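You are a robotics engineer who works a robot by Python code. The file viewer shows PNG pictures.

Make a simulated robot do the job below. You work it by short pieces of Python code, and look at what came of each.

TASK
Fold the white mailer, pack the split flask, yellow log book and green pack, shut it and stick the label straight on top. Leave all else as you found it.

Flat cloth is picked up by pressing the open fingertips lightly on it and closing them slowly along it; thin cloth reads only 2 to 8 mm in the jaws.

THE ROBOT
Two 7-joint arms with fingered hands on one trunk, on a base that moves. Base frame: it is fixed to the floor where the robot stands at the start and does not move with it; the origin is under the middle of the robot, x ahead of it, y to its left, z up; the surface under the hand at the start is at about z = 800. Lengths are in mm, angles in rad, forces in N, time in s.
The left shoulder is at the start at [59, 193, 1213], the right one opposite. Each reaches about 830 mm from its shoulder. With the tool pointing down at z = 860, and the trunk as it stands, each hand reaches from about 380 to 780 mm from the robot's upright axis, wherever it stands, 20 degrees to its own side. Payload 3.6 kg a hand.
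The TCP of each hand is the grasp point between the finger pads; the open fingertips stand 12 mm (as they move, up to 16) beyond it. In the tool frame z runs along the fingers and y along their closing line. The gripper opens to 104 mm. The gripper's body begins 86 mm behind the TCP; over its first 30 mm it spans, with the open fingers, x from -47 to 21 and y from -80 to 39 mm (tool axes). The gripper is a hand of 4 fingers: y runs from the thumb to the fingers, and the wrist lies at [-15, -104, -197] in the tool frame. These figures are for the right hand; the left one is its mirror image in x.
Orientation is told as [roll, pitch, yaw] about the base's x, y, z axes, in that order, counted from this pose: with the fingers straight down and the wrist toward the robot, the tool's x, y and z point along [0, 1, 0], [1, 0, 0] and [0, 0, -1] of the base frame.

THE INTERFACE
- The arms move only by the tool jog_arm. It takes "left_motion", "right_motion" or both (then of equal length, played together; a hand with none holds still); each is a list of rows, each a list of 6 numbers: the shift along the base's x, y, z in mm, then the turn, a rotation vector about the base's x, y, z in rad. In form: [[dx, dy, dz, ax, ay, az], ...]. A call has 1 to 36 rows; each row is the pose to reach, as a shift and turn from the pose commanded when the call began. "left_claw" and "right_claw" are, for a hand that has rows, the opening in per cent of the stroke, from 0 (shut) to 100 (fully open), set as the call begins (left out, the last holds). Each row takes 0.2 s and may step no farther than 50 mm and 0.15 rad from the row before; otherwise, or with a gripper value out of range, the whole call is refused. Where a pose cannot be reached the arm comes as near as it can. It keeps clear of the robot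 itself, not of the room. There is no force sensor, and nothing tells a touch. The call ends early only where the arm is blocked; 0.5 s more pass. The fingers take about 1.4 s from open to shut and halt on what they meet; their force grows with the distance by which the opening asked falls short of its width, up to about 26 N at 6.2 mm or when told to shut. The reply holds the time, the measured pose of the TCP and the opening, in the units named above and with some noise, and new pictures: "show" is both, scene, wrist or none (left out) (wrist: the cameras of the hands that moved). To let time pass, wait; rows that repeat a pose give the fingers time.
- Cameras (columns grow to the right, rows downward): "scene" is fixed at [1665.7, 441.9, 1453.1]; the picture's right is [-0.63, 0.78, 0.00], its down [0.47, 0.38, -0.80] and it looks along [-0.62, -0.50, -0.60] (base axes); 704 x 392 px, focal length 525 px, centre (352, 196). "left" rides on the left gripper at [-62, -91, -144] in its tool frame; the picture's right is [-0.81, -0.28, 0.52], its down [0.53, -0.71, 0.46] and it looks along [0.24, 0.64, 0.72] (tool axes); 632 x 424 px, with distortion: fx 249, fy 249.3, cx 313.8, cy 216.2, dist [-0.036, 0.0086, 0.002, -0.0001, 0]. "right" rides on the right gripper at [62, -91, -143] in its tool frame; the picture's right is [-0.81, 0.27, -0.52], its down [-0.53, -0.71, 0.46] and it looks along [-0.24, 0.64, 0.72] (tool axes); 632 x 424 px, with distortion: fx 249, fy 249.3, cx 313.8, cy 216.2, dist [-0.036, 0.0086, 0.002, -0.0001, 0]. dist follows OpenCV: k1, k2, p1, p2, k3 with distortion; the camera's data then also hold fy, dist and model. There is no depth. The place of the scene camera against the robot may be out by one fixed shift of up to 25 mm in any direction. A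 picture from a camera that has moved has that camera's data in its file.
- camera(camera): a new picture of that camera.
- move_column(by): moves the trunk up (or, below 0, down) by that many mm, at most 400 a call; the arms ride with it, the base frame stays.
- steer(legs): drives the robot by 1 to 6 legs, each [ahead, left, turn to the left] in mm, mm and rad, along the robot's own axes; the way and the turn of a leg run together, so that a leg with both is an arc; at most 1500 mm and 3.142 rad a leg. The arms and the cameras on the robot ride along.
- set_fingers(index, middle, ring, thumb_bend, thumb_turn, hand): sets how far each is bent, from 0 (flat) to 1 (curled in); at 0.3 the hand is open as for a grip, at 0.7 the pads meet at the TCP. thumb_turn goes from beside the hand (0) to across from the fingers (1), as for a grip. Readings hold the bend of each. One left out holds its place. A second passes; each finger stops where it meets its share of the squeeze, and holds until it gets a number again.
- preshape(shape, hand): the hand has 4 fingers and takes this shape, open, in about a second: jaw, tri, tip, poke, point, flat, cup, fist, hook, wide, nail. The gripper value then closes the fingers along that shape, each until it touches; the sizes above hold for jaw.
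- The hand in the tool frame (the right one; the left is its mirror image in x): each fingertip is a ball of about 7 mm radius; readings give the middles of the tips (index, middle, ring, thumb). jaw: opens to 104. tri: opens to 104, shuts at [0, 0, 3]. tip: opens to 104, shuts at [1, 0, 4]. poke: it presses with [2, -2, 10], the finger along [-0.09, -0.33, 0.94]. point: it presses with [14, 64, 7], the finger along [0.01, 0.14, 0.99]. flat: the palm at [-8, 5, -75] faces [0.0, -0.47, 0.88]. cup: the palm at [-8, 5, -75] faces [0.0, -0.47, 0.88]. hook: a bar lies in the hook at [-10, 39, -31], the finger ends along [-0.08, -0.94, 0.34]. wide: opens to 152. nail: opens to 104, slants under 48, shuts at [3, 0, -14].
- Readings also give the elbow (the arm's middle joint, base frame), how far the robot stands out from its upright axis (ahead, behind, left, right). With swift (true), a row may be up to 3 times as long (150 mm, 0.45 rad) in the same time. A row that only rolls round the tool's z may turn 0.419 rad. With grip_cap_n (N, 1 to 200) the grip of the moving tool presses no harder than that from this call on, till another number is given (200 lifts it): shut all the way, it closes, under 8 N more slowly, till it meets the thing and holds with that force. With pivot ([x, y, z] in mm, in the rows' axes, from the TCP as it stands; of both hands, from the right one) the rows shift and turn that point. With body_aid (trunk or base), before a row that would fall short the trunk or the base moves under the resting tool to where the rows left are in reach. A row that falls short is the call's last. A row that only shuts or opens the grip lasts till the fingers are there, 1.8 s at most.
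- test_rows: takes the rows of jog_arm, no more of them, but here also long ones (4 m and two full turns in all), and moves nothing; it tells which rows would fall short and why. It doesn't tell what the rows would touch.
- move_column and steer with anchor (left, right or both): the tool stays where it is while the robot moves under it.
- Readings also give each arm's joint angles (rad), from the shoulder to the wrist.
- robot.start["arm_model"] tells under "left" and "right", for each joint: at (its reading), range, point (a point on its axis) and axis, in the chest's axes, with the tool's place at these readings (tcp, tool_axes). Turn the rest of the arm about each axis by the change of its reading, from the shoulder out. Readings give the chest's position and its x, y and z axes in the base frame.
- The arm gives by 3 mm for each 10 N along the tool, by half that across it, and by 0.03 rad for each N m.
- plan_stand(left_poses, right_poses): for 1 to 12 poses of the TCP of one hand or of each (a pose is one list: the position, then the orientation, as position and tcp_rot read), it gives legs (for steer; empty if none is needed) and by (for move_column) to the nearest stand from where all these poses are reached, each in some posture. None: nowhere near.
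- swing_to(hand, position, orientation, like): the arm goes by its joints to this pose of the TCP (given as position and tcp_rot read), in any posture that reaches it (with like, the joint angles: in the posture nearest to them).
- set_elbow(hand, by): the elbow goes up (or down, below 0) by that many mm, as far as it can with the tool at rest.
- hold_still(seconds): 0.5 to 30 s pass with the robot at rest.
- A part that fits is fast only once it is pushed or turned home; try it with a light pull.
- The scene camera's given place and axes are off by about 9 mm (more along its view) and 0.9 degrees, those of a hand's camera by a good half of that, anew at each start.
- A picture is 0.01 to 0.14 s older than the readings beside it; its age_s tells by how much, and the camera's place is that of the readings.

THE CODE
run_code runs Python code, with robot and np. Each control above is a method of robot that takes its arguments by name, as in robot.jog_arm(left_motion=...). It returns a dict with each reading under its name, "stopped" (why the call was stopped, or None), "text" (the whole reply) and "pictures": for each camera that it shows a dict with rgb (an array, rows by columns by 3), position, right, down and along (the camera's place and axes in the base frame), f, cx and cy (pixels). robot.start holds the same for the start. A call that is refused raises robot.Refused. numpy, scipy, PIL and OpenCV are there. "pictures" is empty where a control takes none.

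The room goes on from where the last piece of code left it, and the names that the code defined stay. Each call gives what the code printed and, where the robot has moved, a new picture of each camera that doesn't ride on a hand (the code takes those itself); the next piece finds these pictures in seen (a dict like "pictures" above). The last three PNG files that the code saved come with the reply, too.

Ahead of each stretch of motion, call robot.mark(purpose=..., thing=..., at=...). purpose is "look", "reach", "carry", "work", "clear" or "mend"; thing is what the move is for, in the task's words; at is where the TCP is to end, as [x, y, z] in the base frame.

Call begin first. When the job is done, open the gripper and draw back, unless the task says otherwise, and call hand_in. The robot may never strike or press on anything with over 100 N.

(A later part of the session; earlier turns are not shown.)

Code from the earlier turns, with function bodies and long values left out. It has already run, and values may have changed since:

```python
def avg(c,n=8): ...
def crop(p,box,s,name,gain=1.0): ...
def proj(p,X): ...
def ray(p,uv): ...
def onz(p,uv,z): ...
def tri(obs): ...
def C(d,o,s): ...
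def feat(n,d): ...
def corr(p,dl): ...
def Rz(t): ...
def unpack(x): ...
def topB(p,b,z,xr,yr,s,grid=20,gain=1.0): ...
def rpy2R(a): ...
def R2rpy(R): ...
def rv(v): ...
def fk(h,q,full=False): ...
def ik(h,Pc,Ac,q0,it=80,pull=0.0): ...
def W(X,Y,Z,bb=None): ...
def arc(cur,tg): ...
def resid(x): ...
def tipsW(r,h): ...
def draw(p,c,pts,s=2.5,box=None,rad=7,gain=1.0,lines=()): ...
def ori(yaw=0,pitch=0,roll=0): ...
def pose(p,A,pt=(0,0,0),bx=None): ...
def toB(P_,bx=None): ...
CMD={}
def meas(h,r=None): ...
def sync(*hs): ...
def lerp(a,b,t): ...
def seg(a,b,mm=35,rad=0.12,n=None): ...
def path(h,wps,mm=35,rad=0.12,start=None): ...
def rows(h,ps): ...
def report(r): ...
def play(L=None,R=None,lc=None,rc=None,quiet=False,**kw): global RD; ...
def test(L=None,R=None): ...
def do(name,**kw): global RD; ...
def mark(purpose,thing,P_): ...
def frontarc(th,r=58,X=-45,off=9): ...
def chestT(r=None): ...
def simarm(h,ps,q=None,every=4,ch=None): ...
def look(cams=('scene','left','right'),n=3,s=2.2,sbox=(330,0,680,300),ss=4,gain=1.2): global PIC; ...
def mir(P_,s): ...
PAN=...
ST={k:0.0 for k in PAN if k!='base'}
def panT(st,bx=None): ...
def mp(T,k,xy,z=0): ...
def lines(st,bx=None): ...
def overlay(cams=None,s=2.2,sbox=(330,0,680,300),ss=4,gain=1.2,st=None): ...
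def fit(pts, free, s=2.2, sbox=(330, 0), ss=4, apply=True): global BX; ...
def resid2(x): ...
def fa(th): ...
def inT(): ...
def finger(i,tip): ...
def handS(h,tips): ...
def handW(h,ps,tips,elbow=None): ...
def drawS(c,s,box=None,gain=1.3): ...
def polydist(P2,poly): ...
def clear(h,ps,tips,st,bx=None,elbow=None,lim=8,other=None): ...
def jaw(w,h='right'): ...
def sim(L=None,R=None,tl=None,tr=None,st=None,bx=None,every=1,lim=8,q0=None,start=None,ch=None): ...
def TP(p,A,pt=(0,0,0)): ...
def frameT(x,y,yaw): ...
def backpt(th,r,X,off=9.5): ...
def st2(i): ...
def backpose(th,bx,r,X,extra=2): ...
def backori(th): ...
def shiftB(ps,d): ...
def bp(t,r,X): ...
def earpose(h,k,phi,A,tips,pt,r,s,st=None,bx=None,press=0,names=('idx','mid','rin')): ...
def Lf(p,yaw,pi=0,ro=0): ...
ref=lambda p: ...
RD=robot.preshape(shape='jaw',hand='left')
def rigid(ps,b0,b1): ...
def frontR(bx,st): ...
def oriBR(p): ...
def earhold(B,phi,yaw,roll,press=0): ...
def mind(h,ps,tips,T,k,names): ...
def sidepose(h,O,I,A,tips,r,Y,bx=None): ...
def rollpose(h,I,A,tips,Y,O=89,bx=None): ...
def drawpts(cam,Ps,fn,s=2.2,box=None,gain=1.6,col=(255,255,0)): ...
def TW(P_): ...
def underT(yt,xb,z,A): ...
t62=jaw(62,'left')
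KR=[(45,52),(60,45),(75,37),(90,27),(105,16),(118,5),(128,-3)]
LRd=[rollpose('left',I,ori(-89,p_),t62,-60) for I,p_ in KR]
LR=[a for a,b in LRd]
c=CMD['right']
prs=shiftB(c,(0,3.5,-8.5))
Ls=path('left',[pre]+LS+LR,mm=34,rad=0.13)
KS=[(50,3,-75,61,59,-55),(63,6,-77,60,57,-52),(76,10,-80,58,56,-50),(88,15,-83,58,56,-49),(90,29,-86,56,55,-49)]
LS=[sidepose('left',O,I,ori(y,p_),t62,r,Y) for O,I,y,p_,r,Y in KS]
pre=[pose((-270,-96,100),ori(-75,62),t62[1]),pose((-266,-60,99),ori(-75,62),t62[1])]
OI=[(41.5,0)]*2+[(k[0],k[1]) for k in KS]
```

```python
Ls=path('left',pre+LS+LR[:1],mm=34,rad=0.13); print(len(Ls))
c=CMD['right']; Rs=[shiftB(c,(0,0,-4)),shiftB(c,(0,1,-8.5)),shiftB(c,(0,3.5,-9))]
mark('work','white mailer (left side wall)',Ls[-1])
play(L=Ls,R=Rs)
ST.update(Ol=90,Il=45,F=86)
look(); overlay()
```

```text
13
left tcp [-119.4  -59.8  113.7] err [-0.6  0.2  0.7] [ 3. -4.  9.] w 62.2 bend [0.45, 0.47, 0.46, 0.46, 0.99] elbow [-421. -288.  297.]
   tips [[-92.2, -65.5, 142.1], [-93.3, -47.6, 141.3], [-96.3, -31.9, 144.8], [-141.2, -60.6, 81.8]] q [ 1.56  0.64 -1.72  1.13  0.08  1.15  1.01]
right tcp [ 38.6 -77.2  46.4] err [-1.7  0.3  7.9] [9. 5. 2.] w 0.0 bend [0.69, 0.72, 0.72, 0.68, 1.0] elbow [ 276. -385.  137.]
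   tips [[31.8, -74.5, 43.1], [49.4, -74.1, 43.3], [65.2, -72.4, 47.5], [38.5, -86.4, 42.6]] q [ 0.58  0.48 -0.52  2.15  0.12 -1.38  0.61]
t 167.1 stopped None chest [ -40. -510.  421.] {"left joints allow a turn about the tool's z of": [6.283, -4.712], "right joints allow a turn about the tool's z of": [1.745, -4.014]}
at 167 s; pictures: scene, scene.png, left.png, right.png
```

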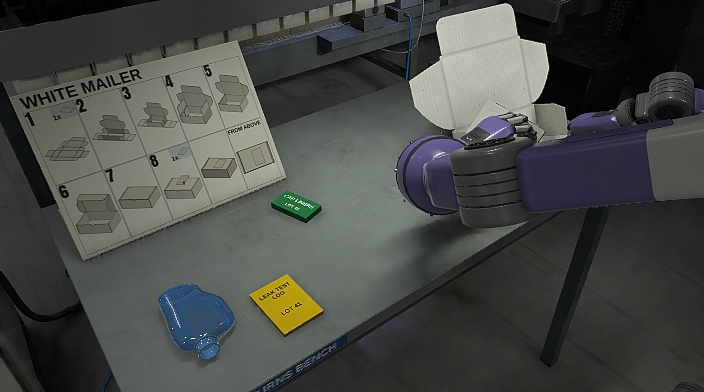

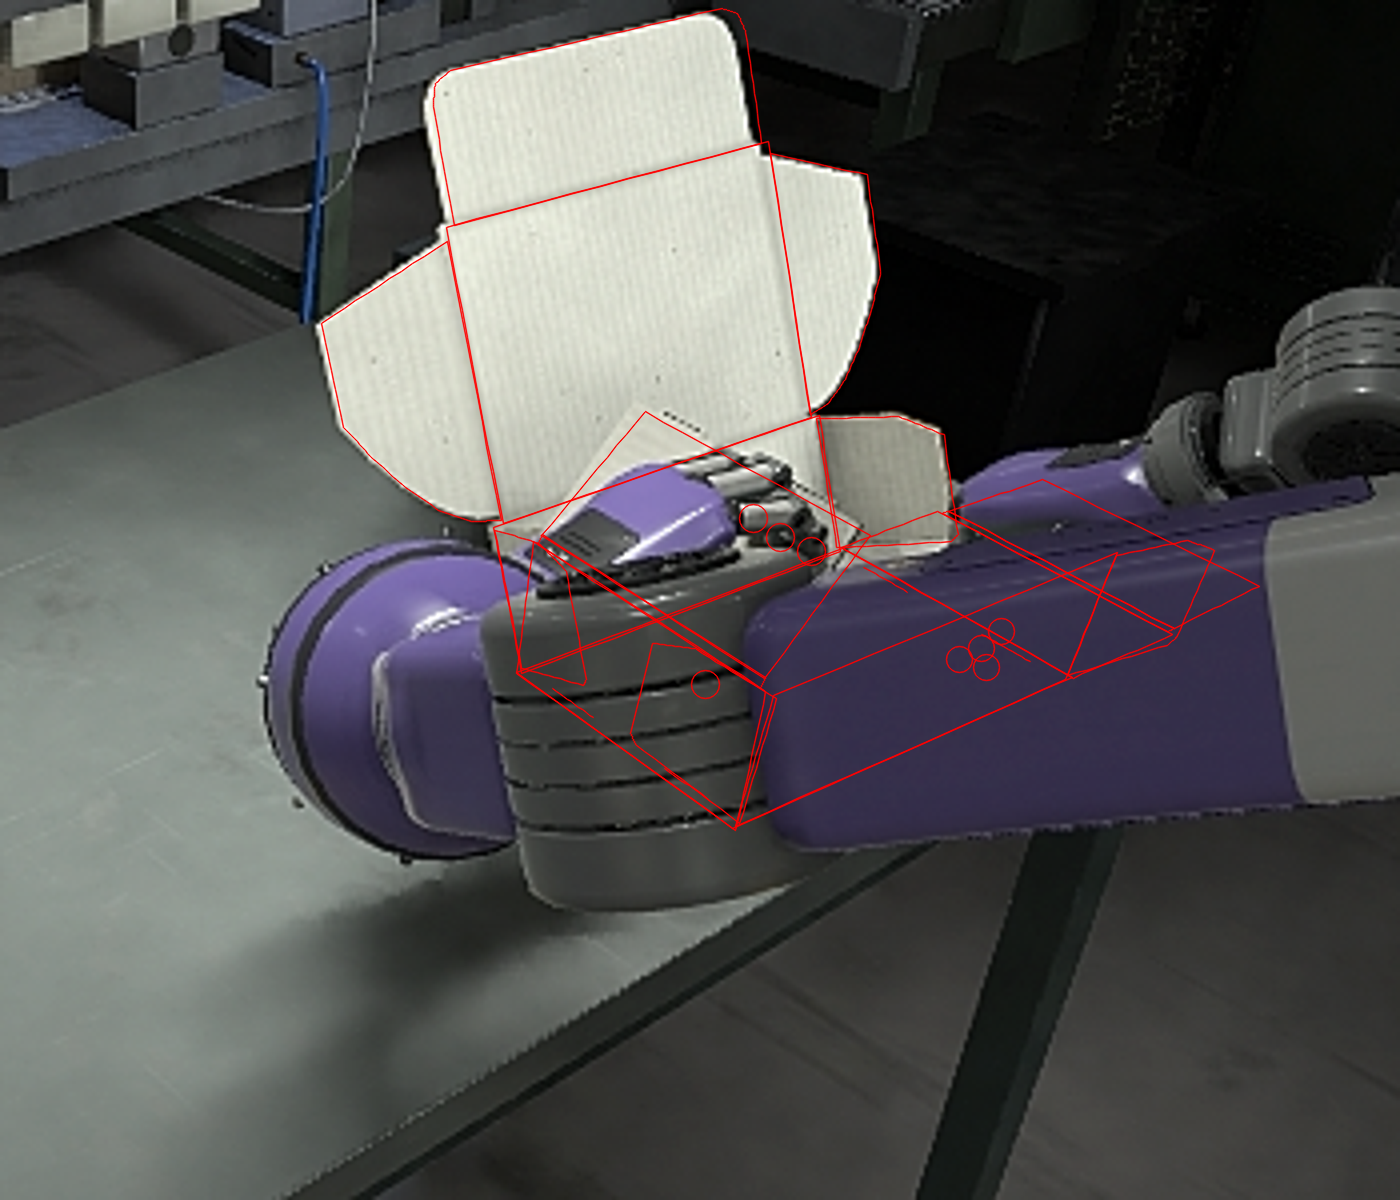

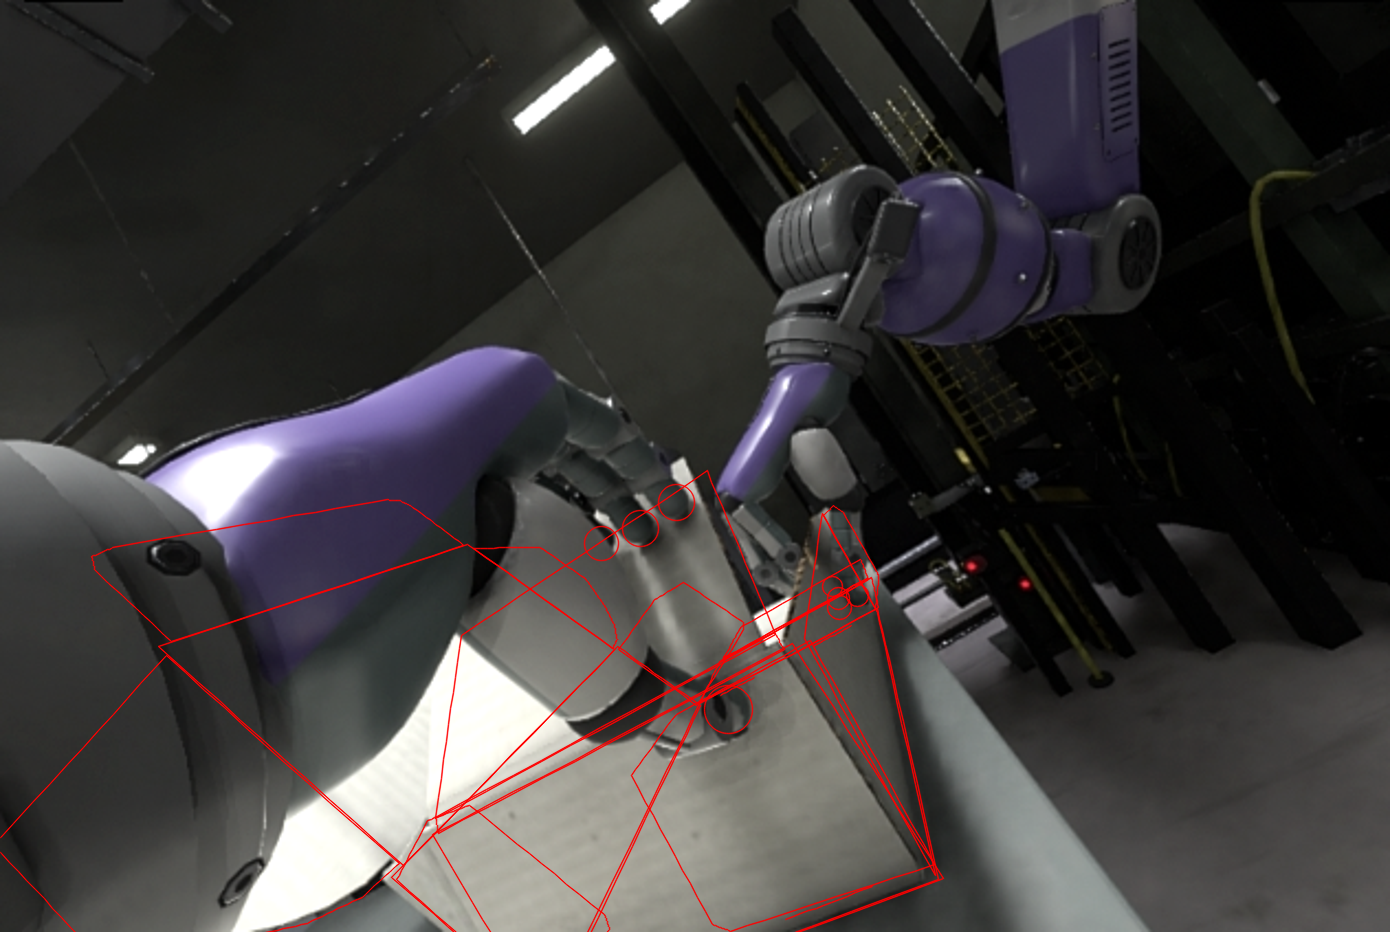

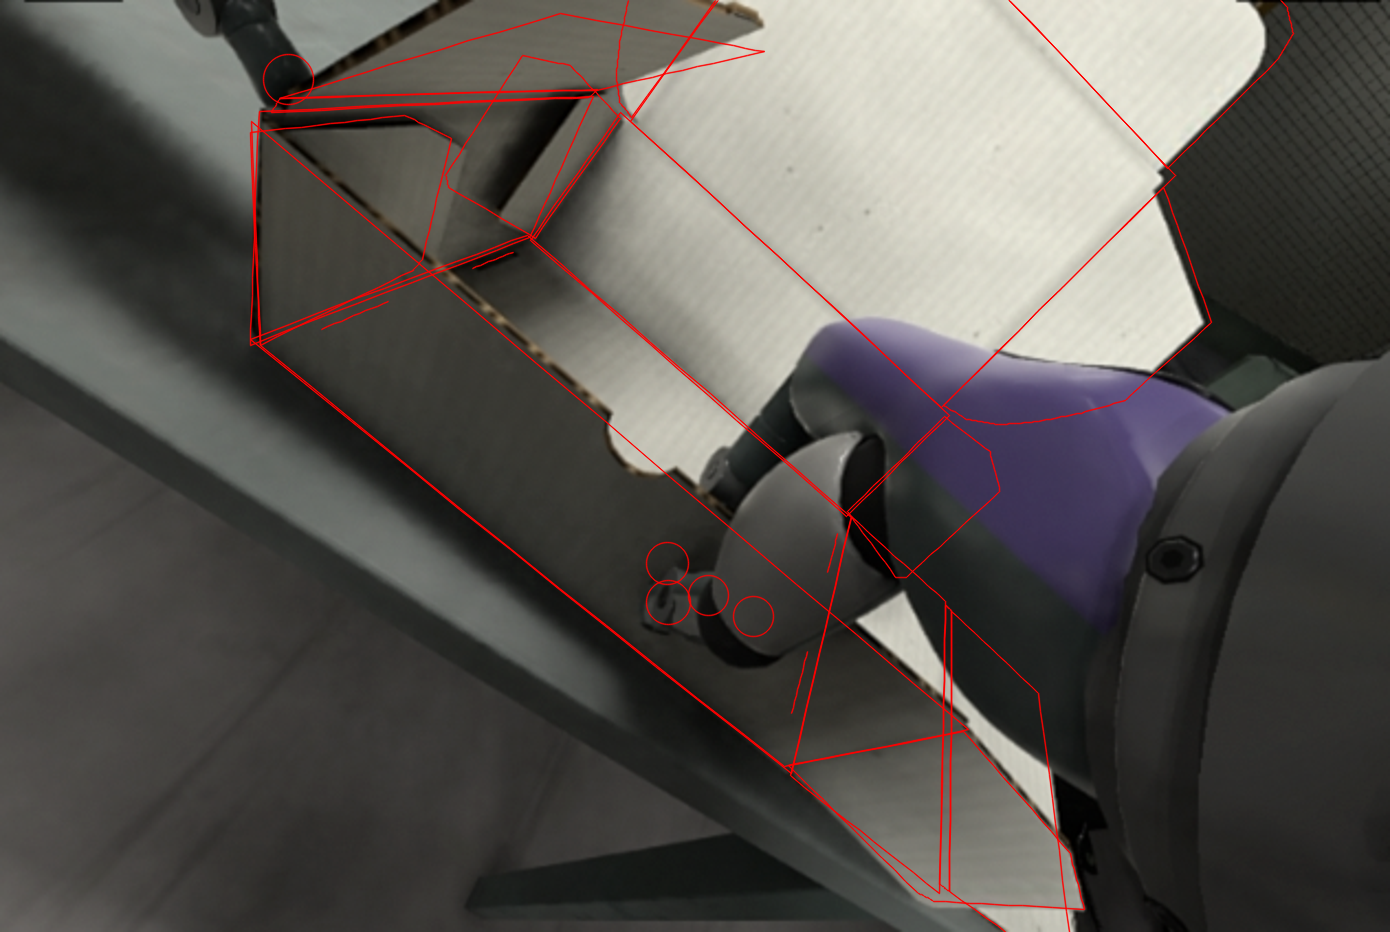

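```python
report(RD)
look(); 
for i,p in enumerate(LR): print(i,toB(p[0]).round(1))
print(KR)
print(PAN)
```

```text
left tcp [-119.4  -59.8  113.7] err [-0.6  0.2  0.7] [ 3. -4.  9.] w 62.2 bend [0.45, 0.47, 0.46, 0.46, 0.99] elbow [-421. -288.  297.]
   tips [[-92.2, -65.5, 142.1], [-93.3, -47.6, 141.3], [-96.3, -31.9, 144.8], [-141.2, -60.6, 81.8]] q [ 1.56  0.64 -1.72  1.13  0.08  1.15  1.01]
right tcp [ 38.6 -77.2  46.4] err [-1.7  0.3  7.9] [9. 5. 2.] w 0.0 bend [0.69, 0.72, 0.72, 0.68, 1.0] elbow [ 276. -385.  137.]
   tips [[31.8, -74.5, 43.1], [49.4, -74.1, 43.3], [65.2, -72.4, 47.5], [38.5, -86.4, 42.6]] q [ 0.58  0.48 -0.52  2.15  0.12 -1.38  0.61]
t 167.1 stopped None chest [ -40. -510.  421.] {"left joints allow a turn about the tool's z of": [6.283, -4.712], "right joints allow a turn about the tool's z of": [1.745, -4.014]}
0 [-118.8  -60.   113. ]
1 [-114.4  -60.   103. ]
2 [-109.7  -60.    94.5]
3 [-104.7  -60.    87. ]
4 [-100.7  -60.    78. ]
5 [-98.3 -60.   68.5]
6 [-97.4 -60.   59.5]
[(45, 52), (60, 45), (75, 37), (90, 27), (105, 16), (118, 5), (128, -3)]
{'base': (None, None, None, [(-126.3, -82.0), (126.3, -82.0), (126.3, 82.0), (-126.3, 82.0)]), 'F': ('base', (0, -82.0), (-1, 0), [(-123.2, -82.0), (123.2, -82.0), (123.2, -164.8), (-123.2, -164.8)]), 'B': ('base', (0, 82.0), (1, 0), [(-123.2, 82.0), (123.2, 82.0), (123.2, 165), (-123.2, 165)]), 'L': ('B', (0, 165), (1, 0), [(-116.5, 165), (116.5, 165), (116.5, 325), (-116.5, 325)]), 'T': ('L', (0, 325), (1, 0), [(-111, 325), (111, 325), (111, 386), (107, 397), (96, 401.5), (-96, 401.5), (-107, 397), (-111, 386)]), 'EBr': ('B', (123.2, 0), (0, -1), [(123.2, 84.5), (196, 85), (200.8, 89), (200.8, 146.8), (175.1, 159.5), (123.2, 163)]), 'EFr': ('F', (123.2, 0), (0, -1), [(123.2, -84.5), (196, -85), (200.8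, -89), (200.8, -146.8), (175.1, -159.5), (123.2, -163)]), 'Or': ('base', (126.3, 0), (0, -1), [(126.3, -83), (210, -83), (210, 83), (126.3, 83)]), 'Gr': ('Or', (210, 0), (0, -1), [(210, -79.7), (215.8, -79.5), (215.8, 79.5), (210, 79.7)]), 'Ir': ('Gr', (215.8, 0), (0, -1), [(215.8, -79.5), (297.5, -75.8), (297.5, 75.8), (215.8, 79.5)]), 'Wr': ('L', (116.5, 0), (0, -1), [(116.5, 167), (132, 170), (148, 180), (163, 196), (177, 215), (189.1, 235.4), (189.1, 291.9), (116.5, 318)]), 'EBl': ('B', (-123.2, 0), (0, 1), [(-123.2, 84.5), (-196, 85), (-200.8, 89), (-200.8, 146.8), (-175.1, 159.5), (-123.2, 163)]), 'EFl': ('F', (-123.2, 0), (0, 1), [(-123.2, -84.5), (-196, -85), (-200.8, -89), (-200.8, -146.8), (-175.1, -159.5), (-123.2, -163)]), 'Ol': ('base', (-126.3, 0), (0, 1), [(-126.3, -83), (-210, -83), (-210, 83), (-126.3, 83)]), 'Gl': ('Ol', (-210, 0), (0, 1), [(-210, -79.7), (-215.8, -79.5), (-215.8, 79.5), (-210, 79.7)]), 'Il': ('Gl', (-215.8, 0), (0, 1), [(-215.8, -79.5), (-297.5, -75.8), (-297.5, 75.8), (-215.8, 79.5)]), 'Wl': ('L', (-116.5, 0), (0, 1), [(-116.5, 167), (-132, 170), (-148, 180), (-163, 196), (-177, 215), (-189.1, 235.4), (-189.1, 291.9), (-116.5, 318)])}
at 167 s; pictures: scene.png, left.png, right.png
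```

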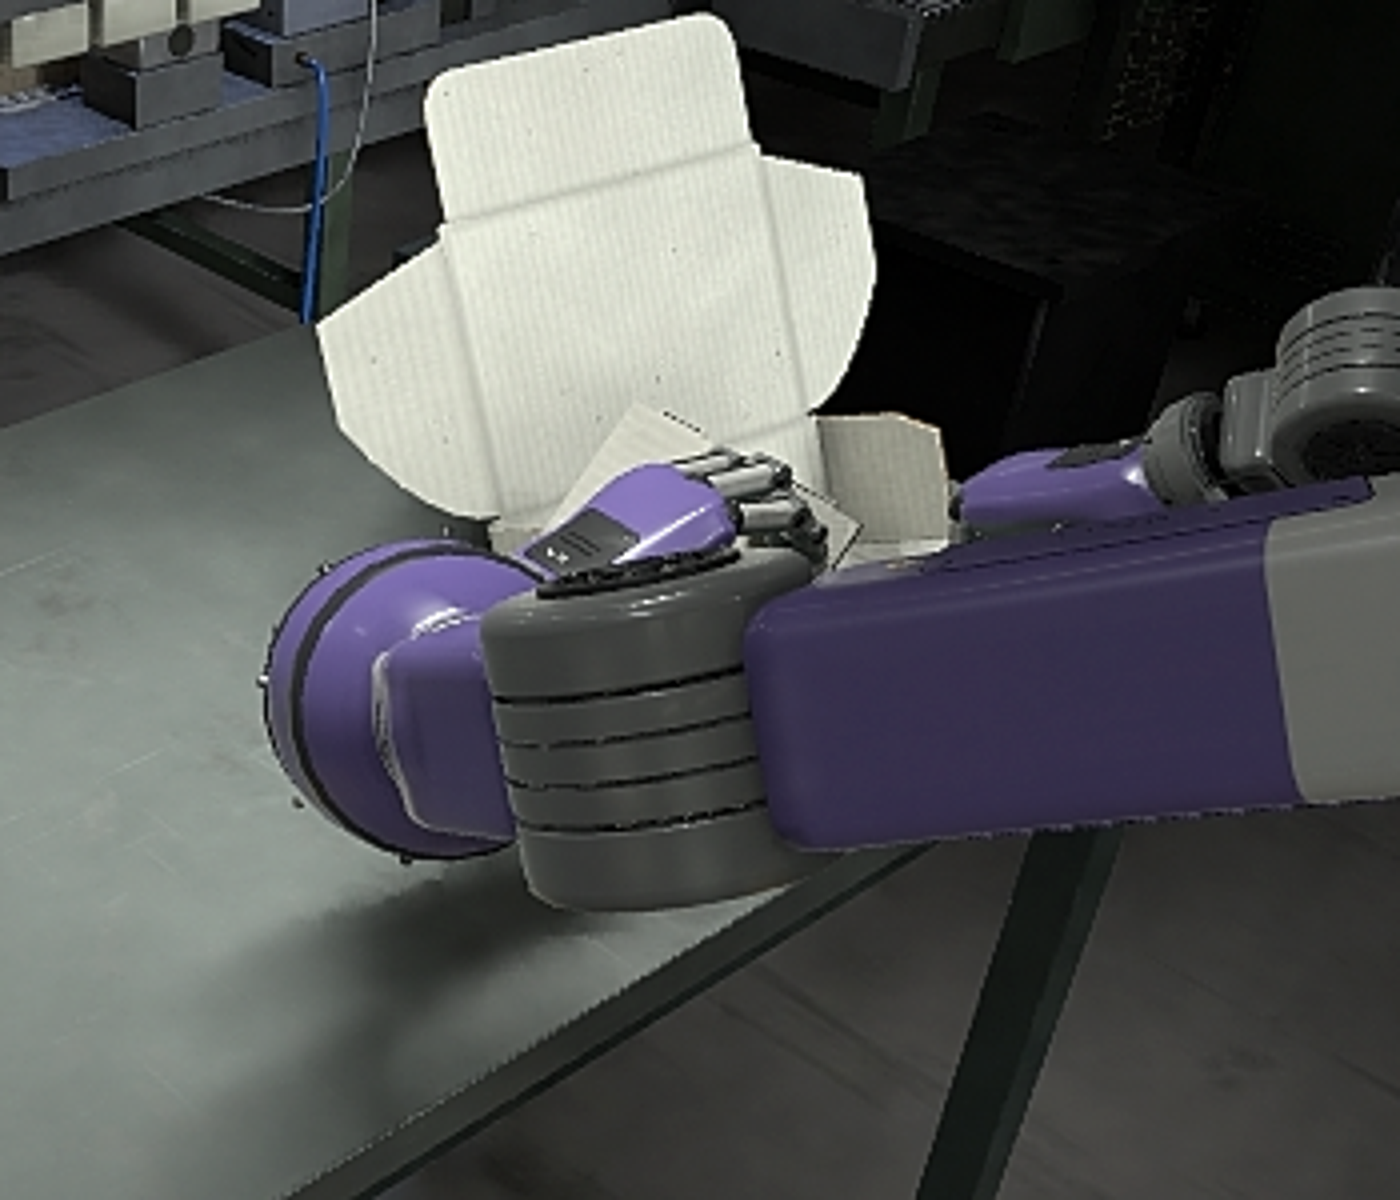

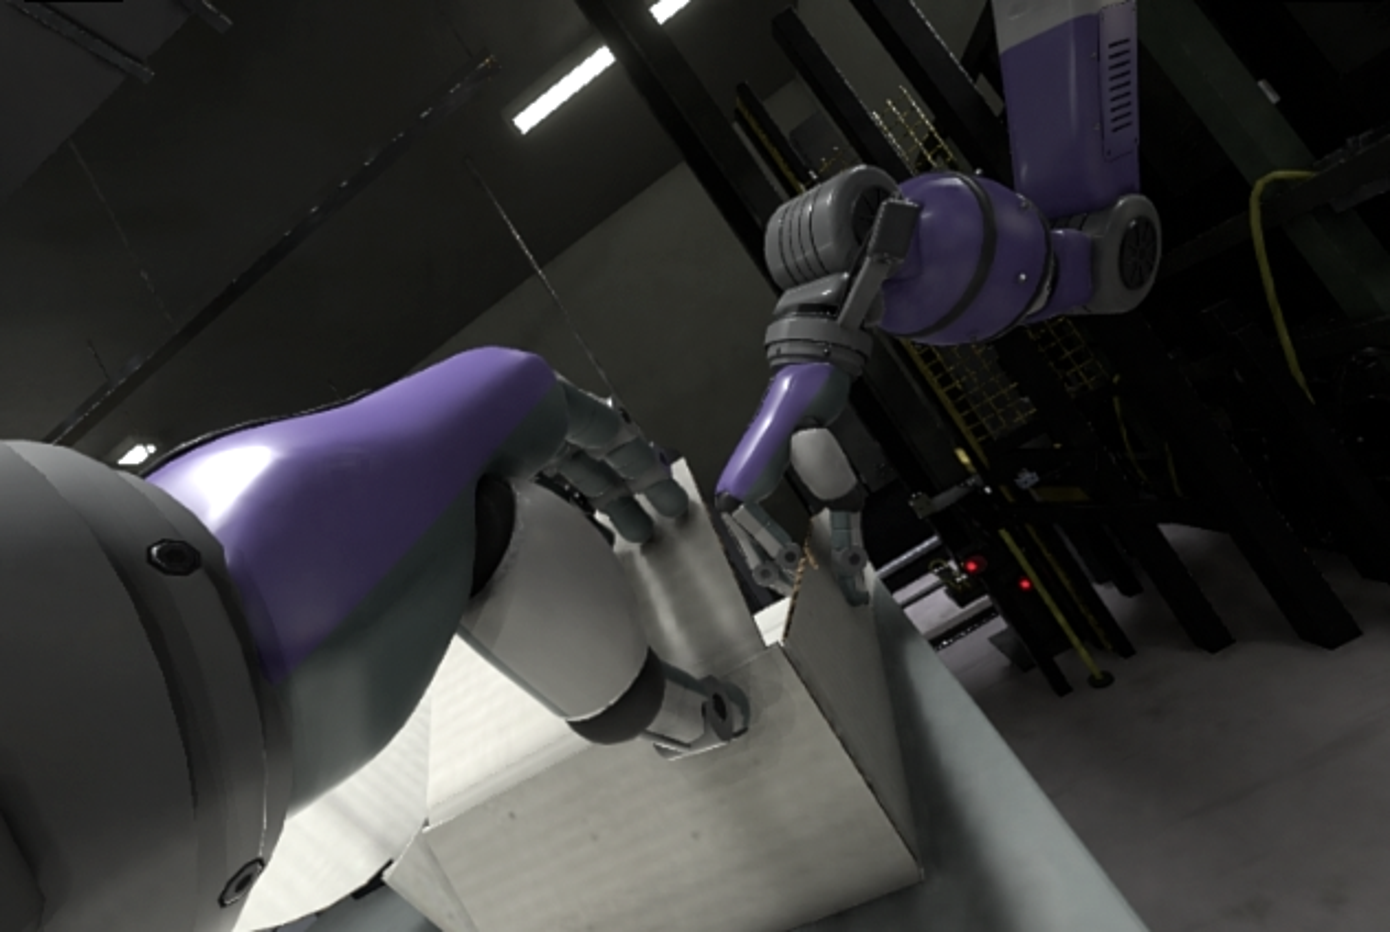

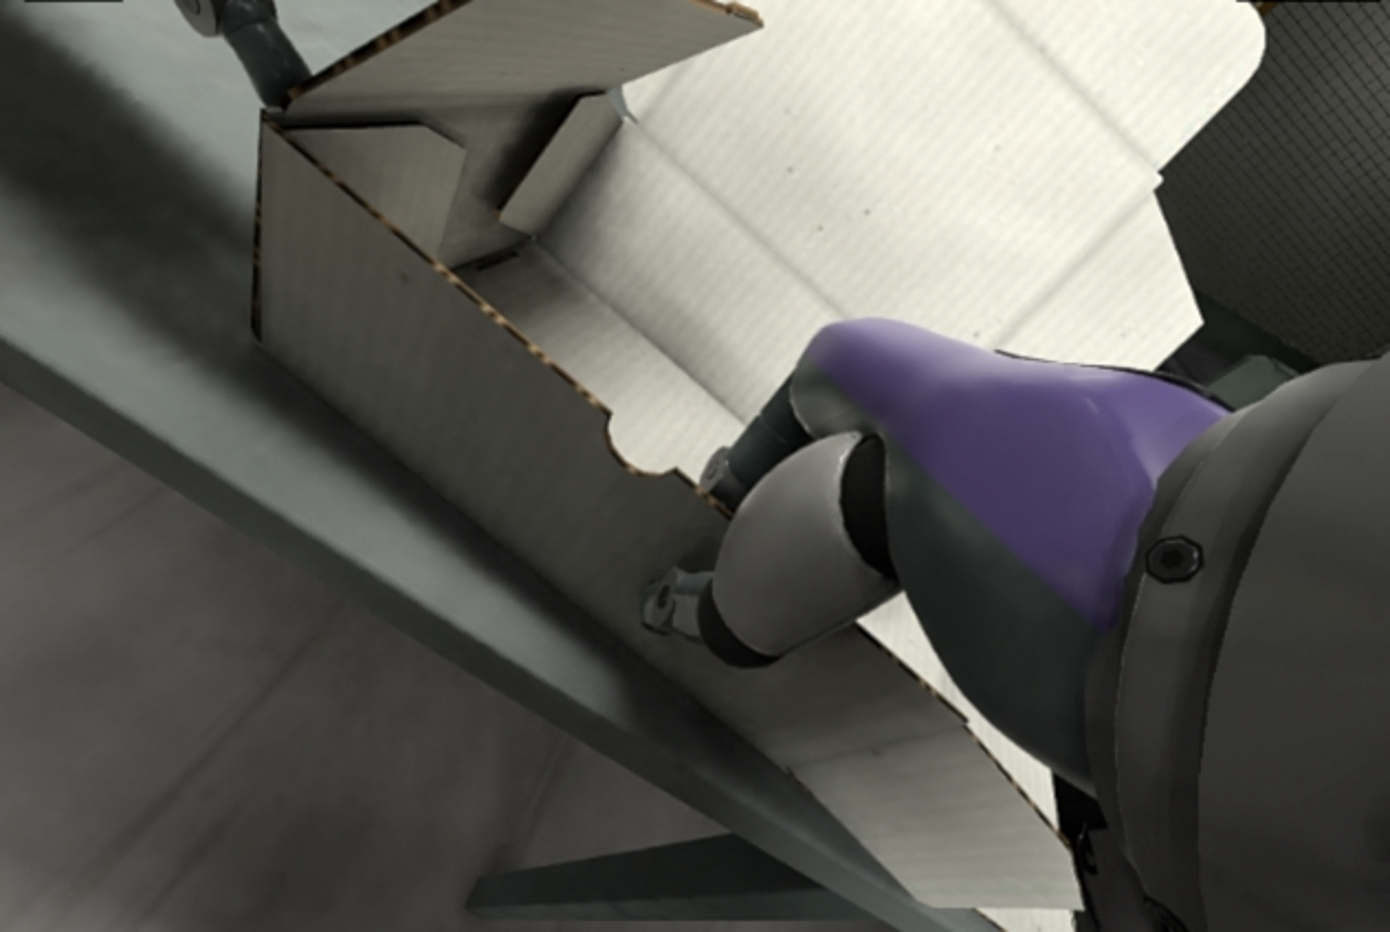

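```python
Lp=path('left',[LR[1],LR[2]],mm=10,rad=0.08)
print(len(Lp))
mark('work','white mailer left side wall',Lp[-1])
play(L=Lp)
look()
```

```text
4
left tcp [-109.9  -60.8   97.9] err [-0.2 -0.8  3.4] [ 1. -6.  2.] w 63.5 bend [0.46, 0.45, 0.46, 0.46, 0.99] elbow [-425. -272.  335.]
   tips [[-77.2, -65.9, 117.6], [-77.0, -49.6, 120.3], [-79.4, -32.8, 121.7], [-139.2, -61.8, 72.6]] q [ 1.72  0.65 -1.88  1.27 -0.04  0.92  1.13]
right tcp [ 38.6 -77.2  46.4] err [-1.7  0.3  7.9] [9. 5. 2.] w 0.0 bend [0.69, 0.72, 0.72, 0.68, 1.0] elbow [ 275. -387.  137.]
   tips [[31.8, -74.5, 43.1], [50.4, -74.0, 42.0], [65.2, -72.4, 47.5], [38.5, -86.4, 42.6]] q [ 0.58  0.48 -0.52  2.15  0.12 -1.37  0.61]
t 168.4 stopped None chest [ -41. -511.  422.] {"left joints allow a turn about the tool's z of": [6.283, -4.538]}
at 168 s; pictures: scene, scene.png, left.png, right.png
```

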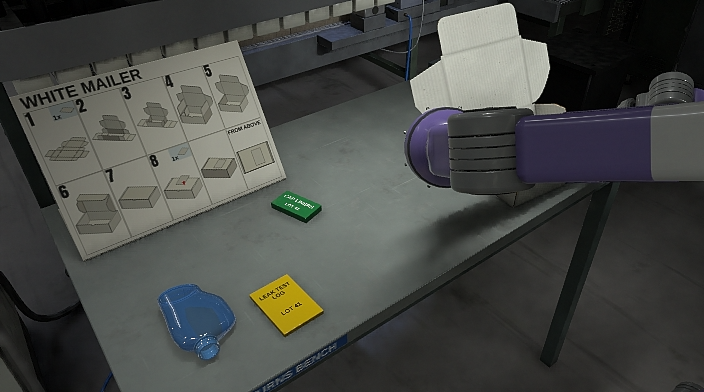

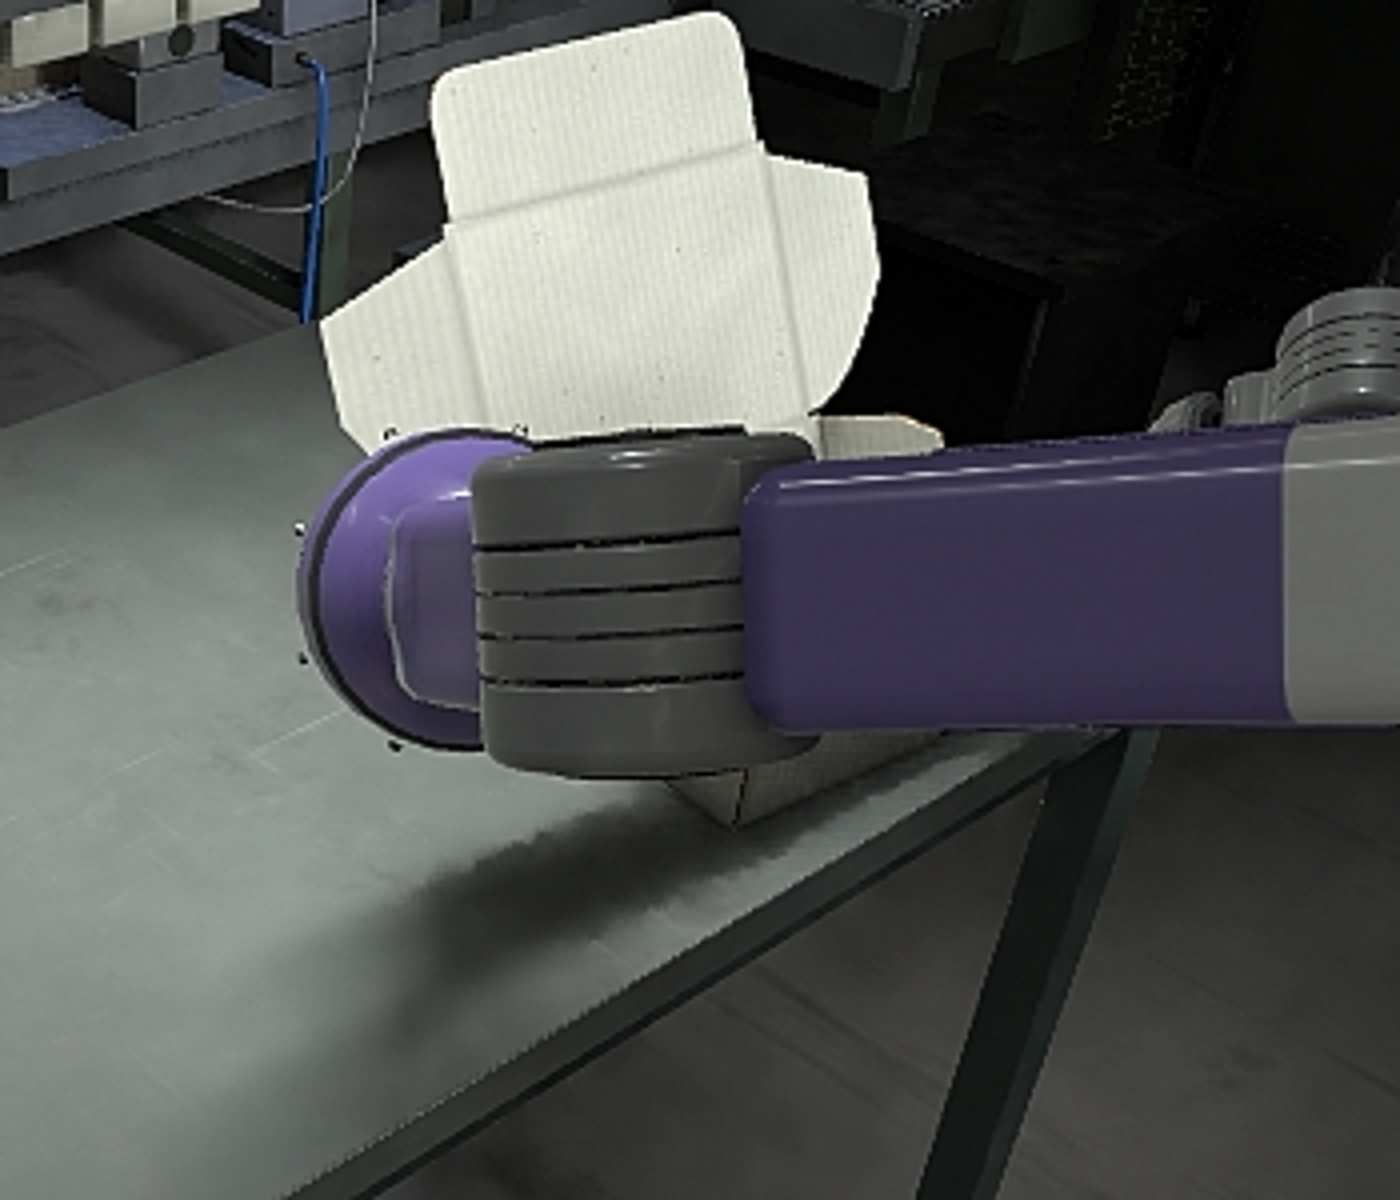

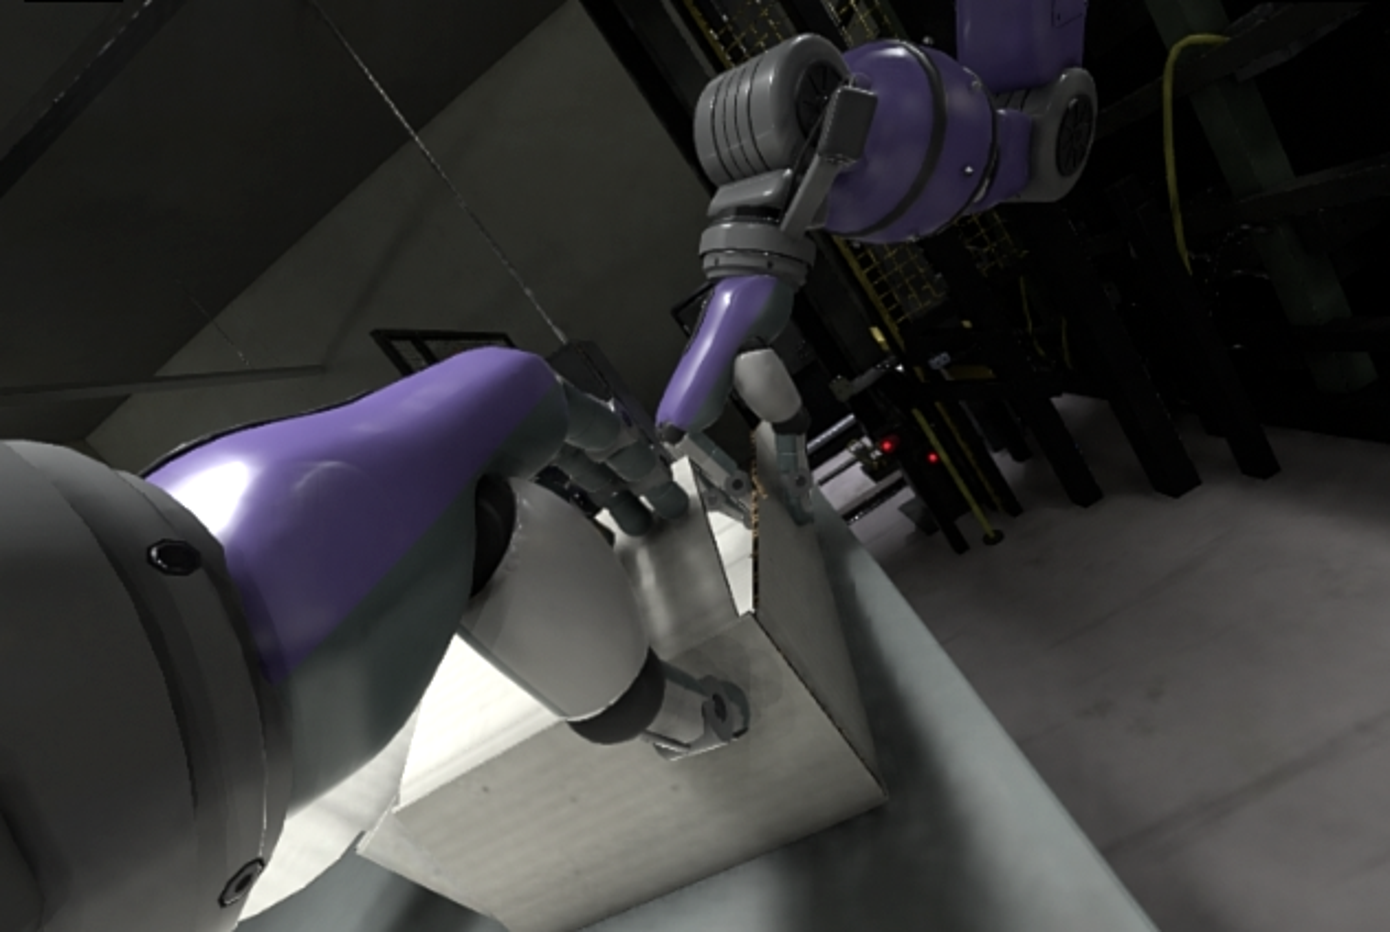

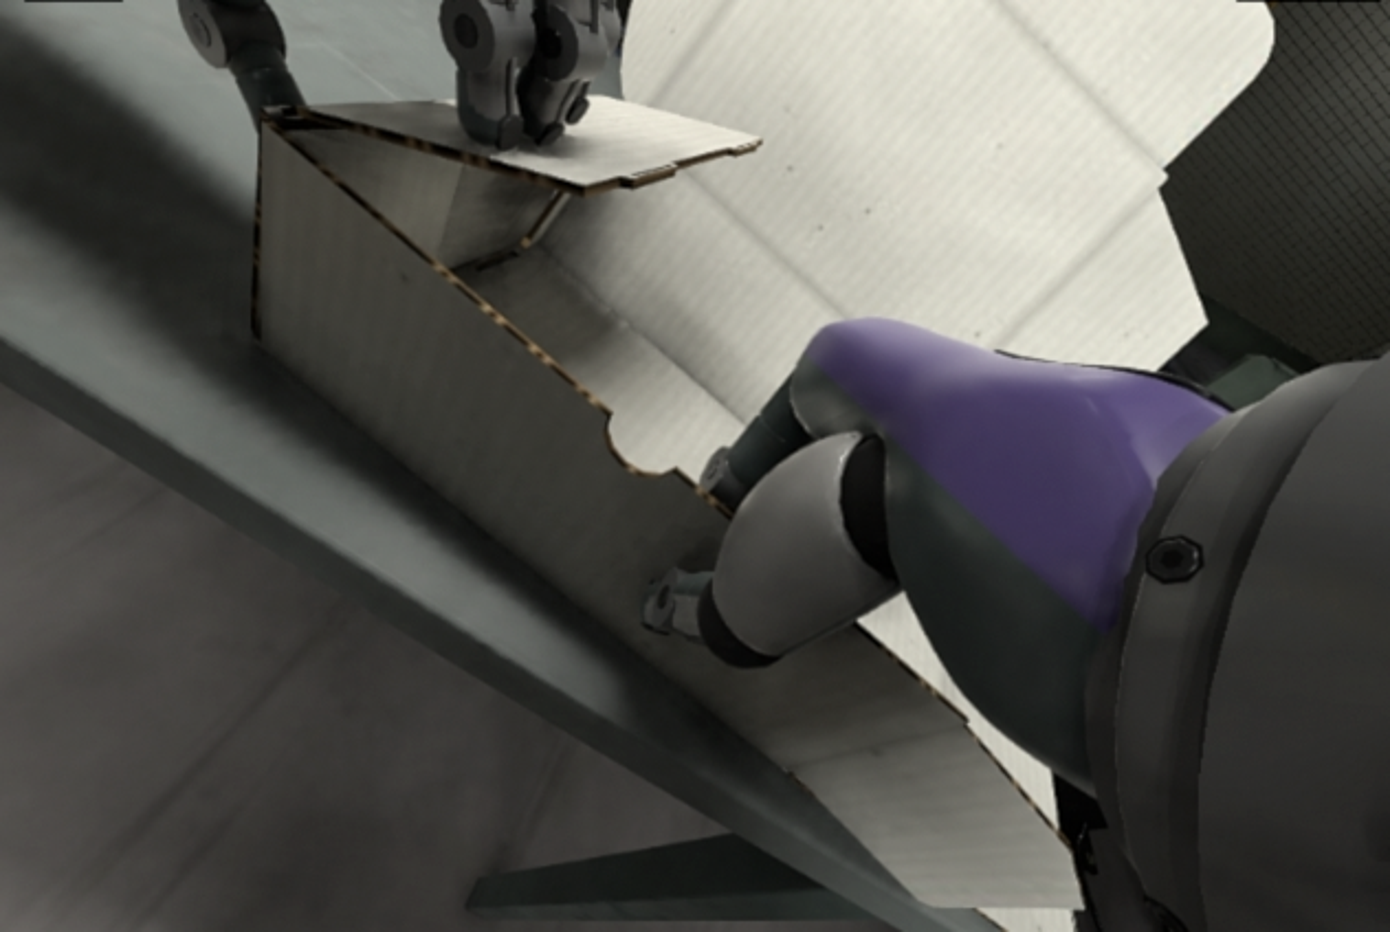

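```python
ST.update(Il=70,EBl=115,B=65.3)
crop(PIC['right'],(100,10,370,190),5,'r2.png',1.6)
overlay(['right','left'])
```

```text
at 168 s; pictures: r2.png, right.png, left.png
```

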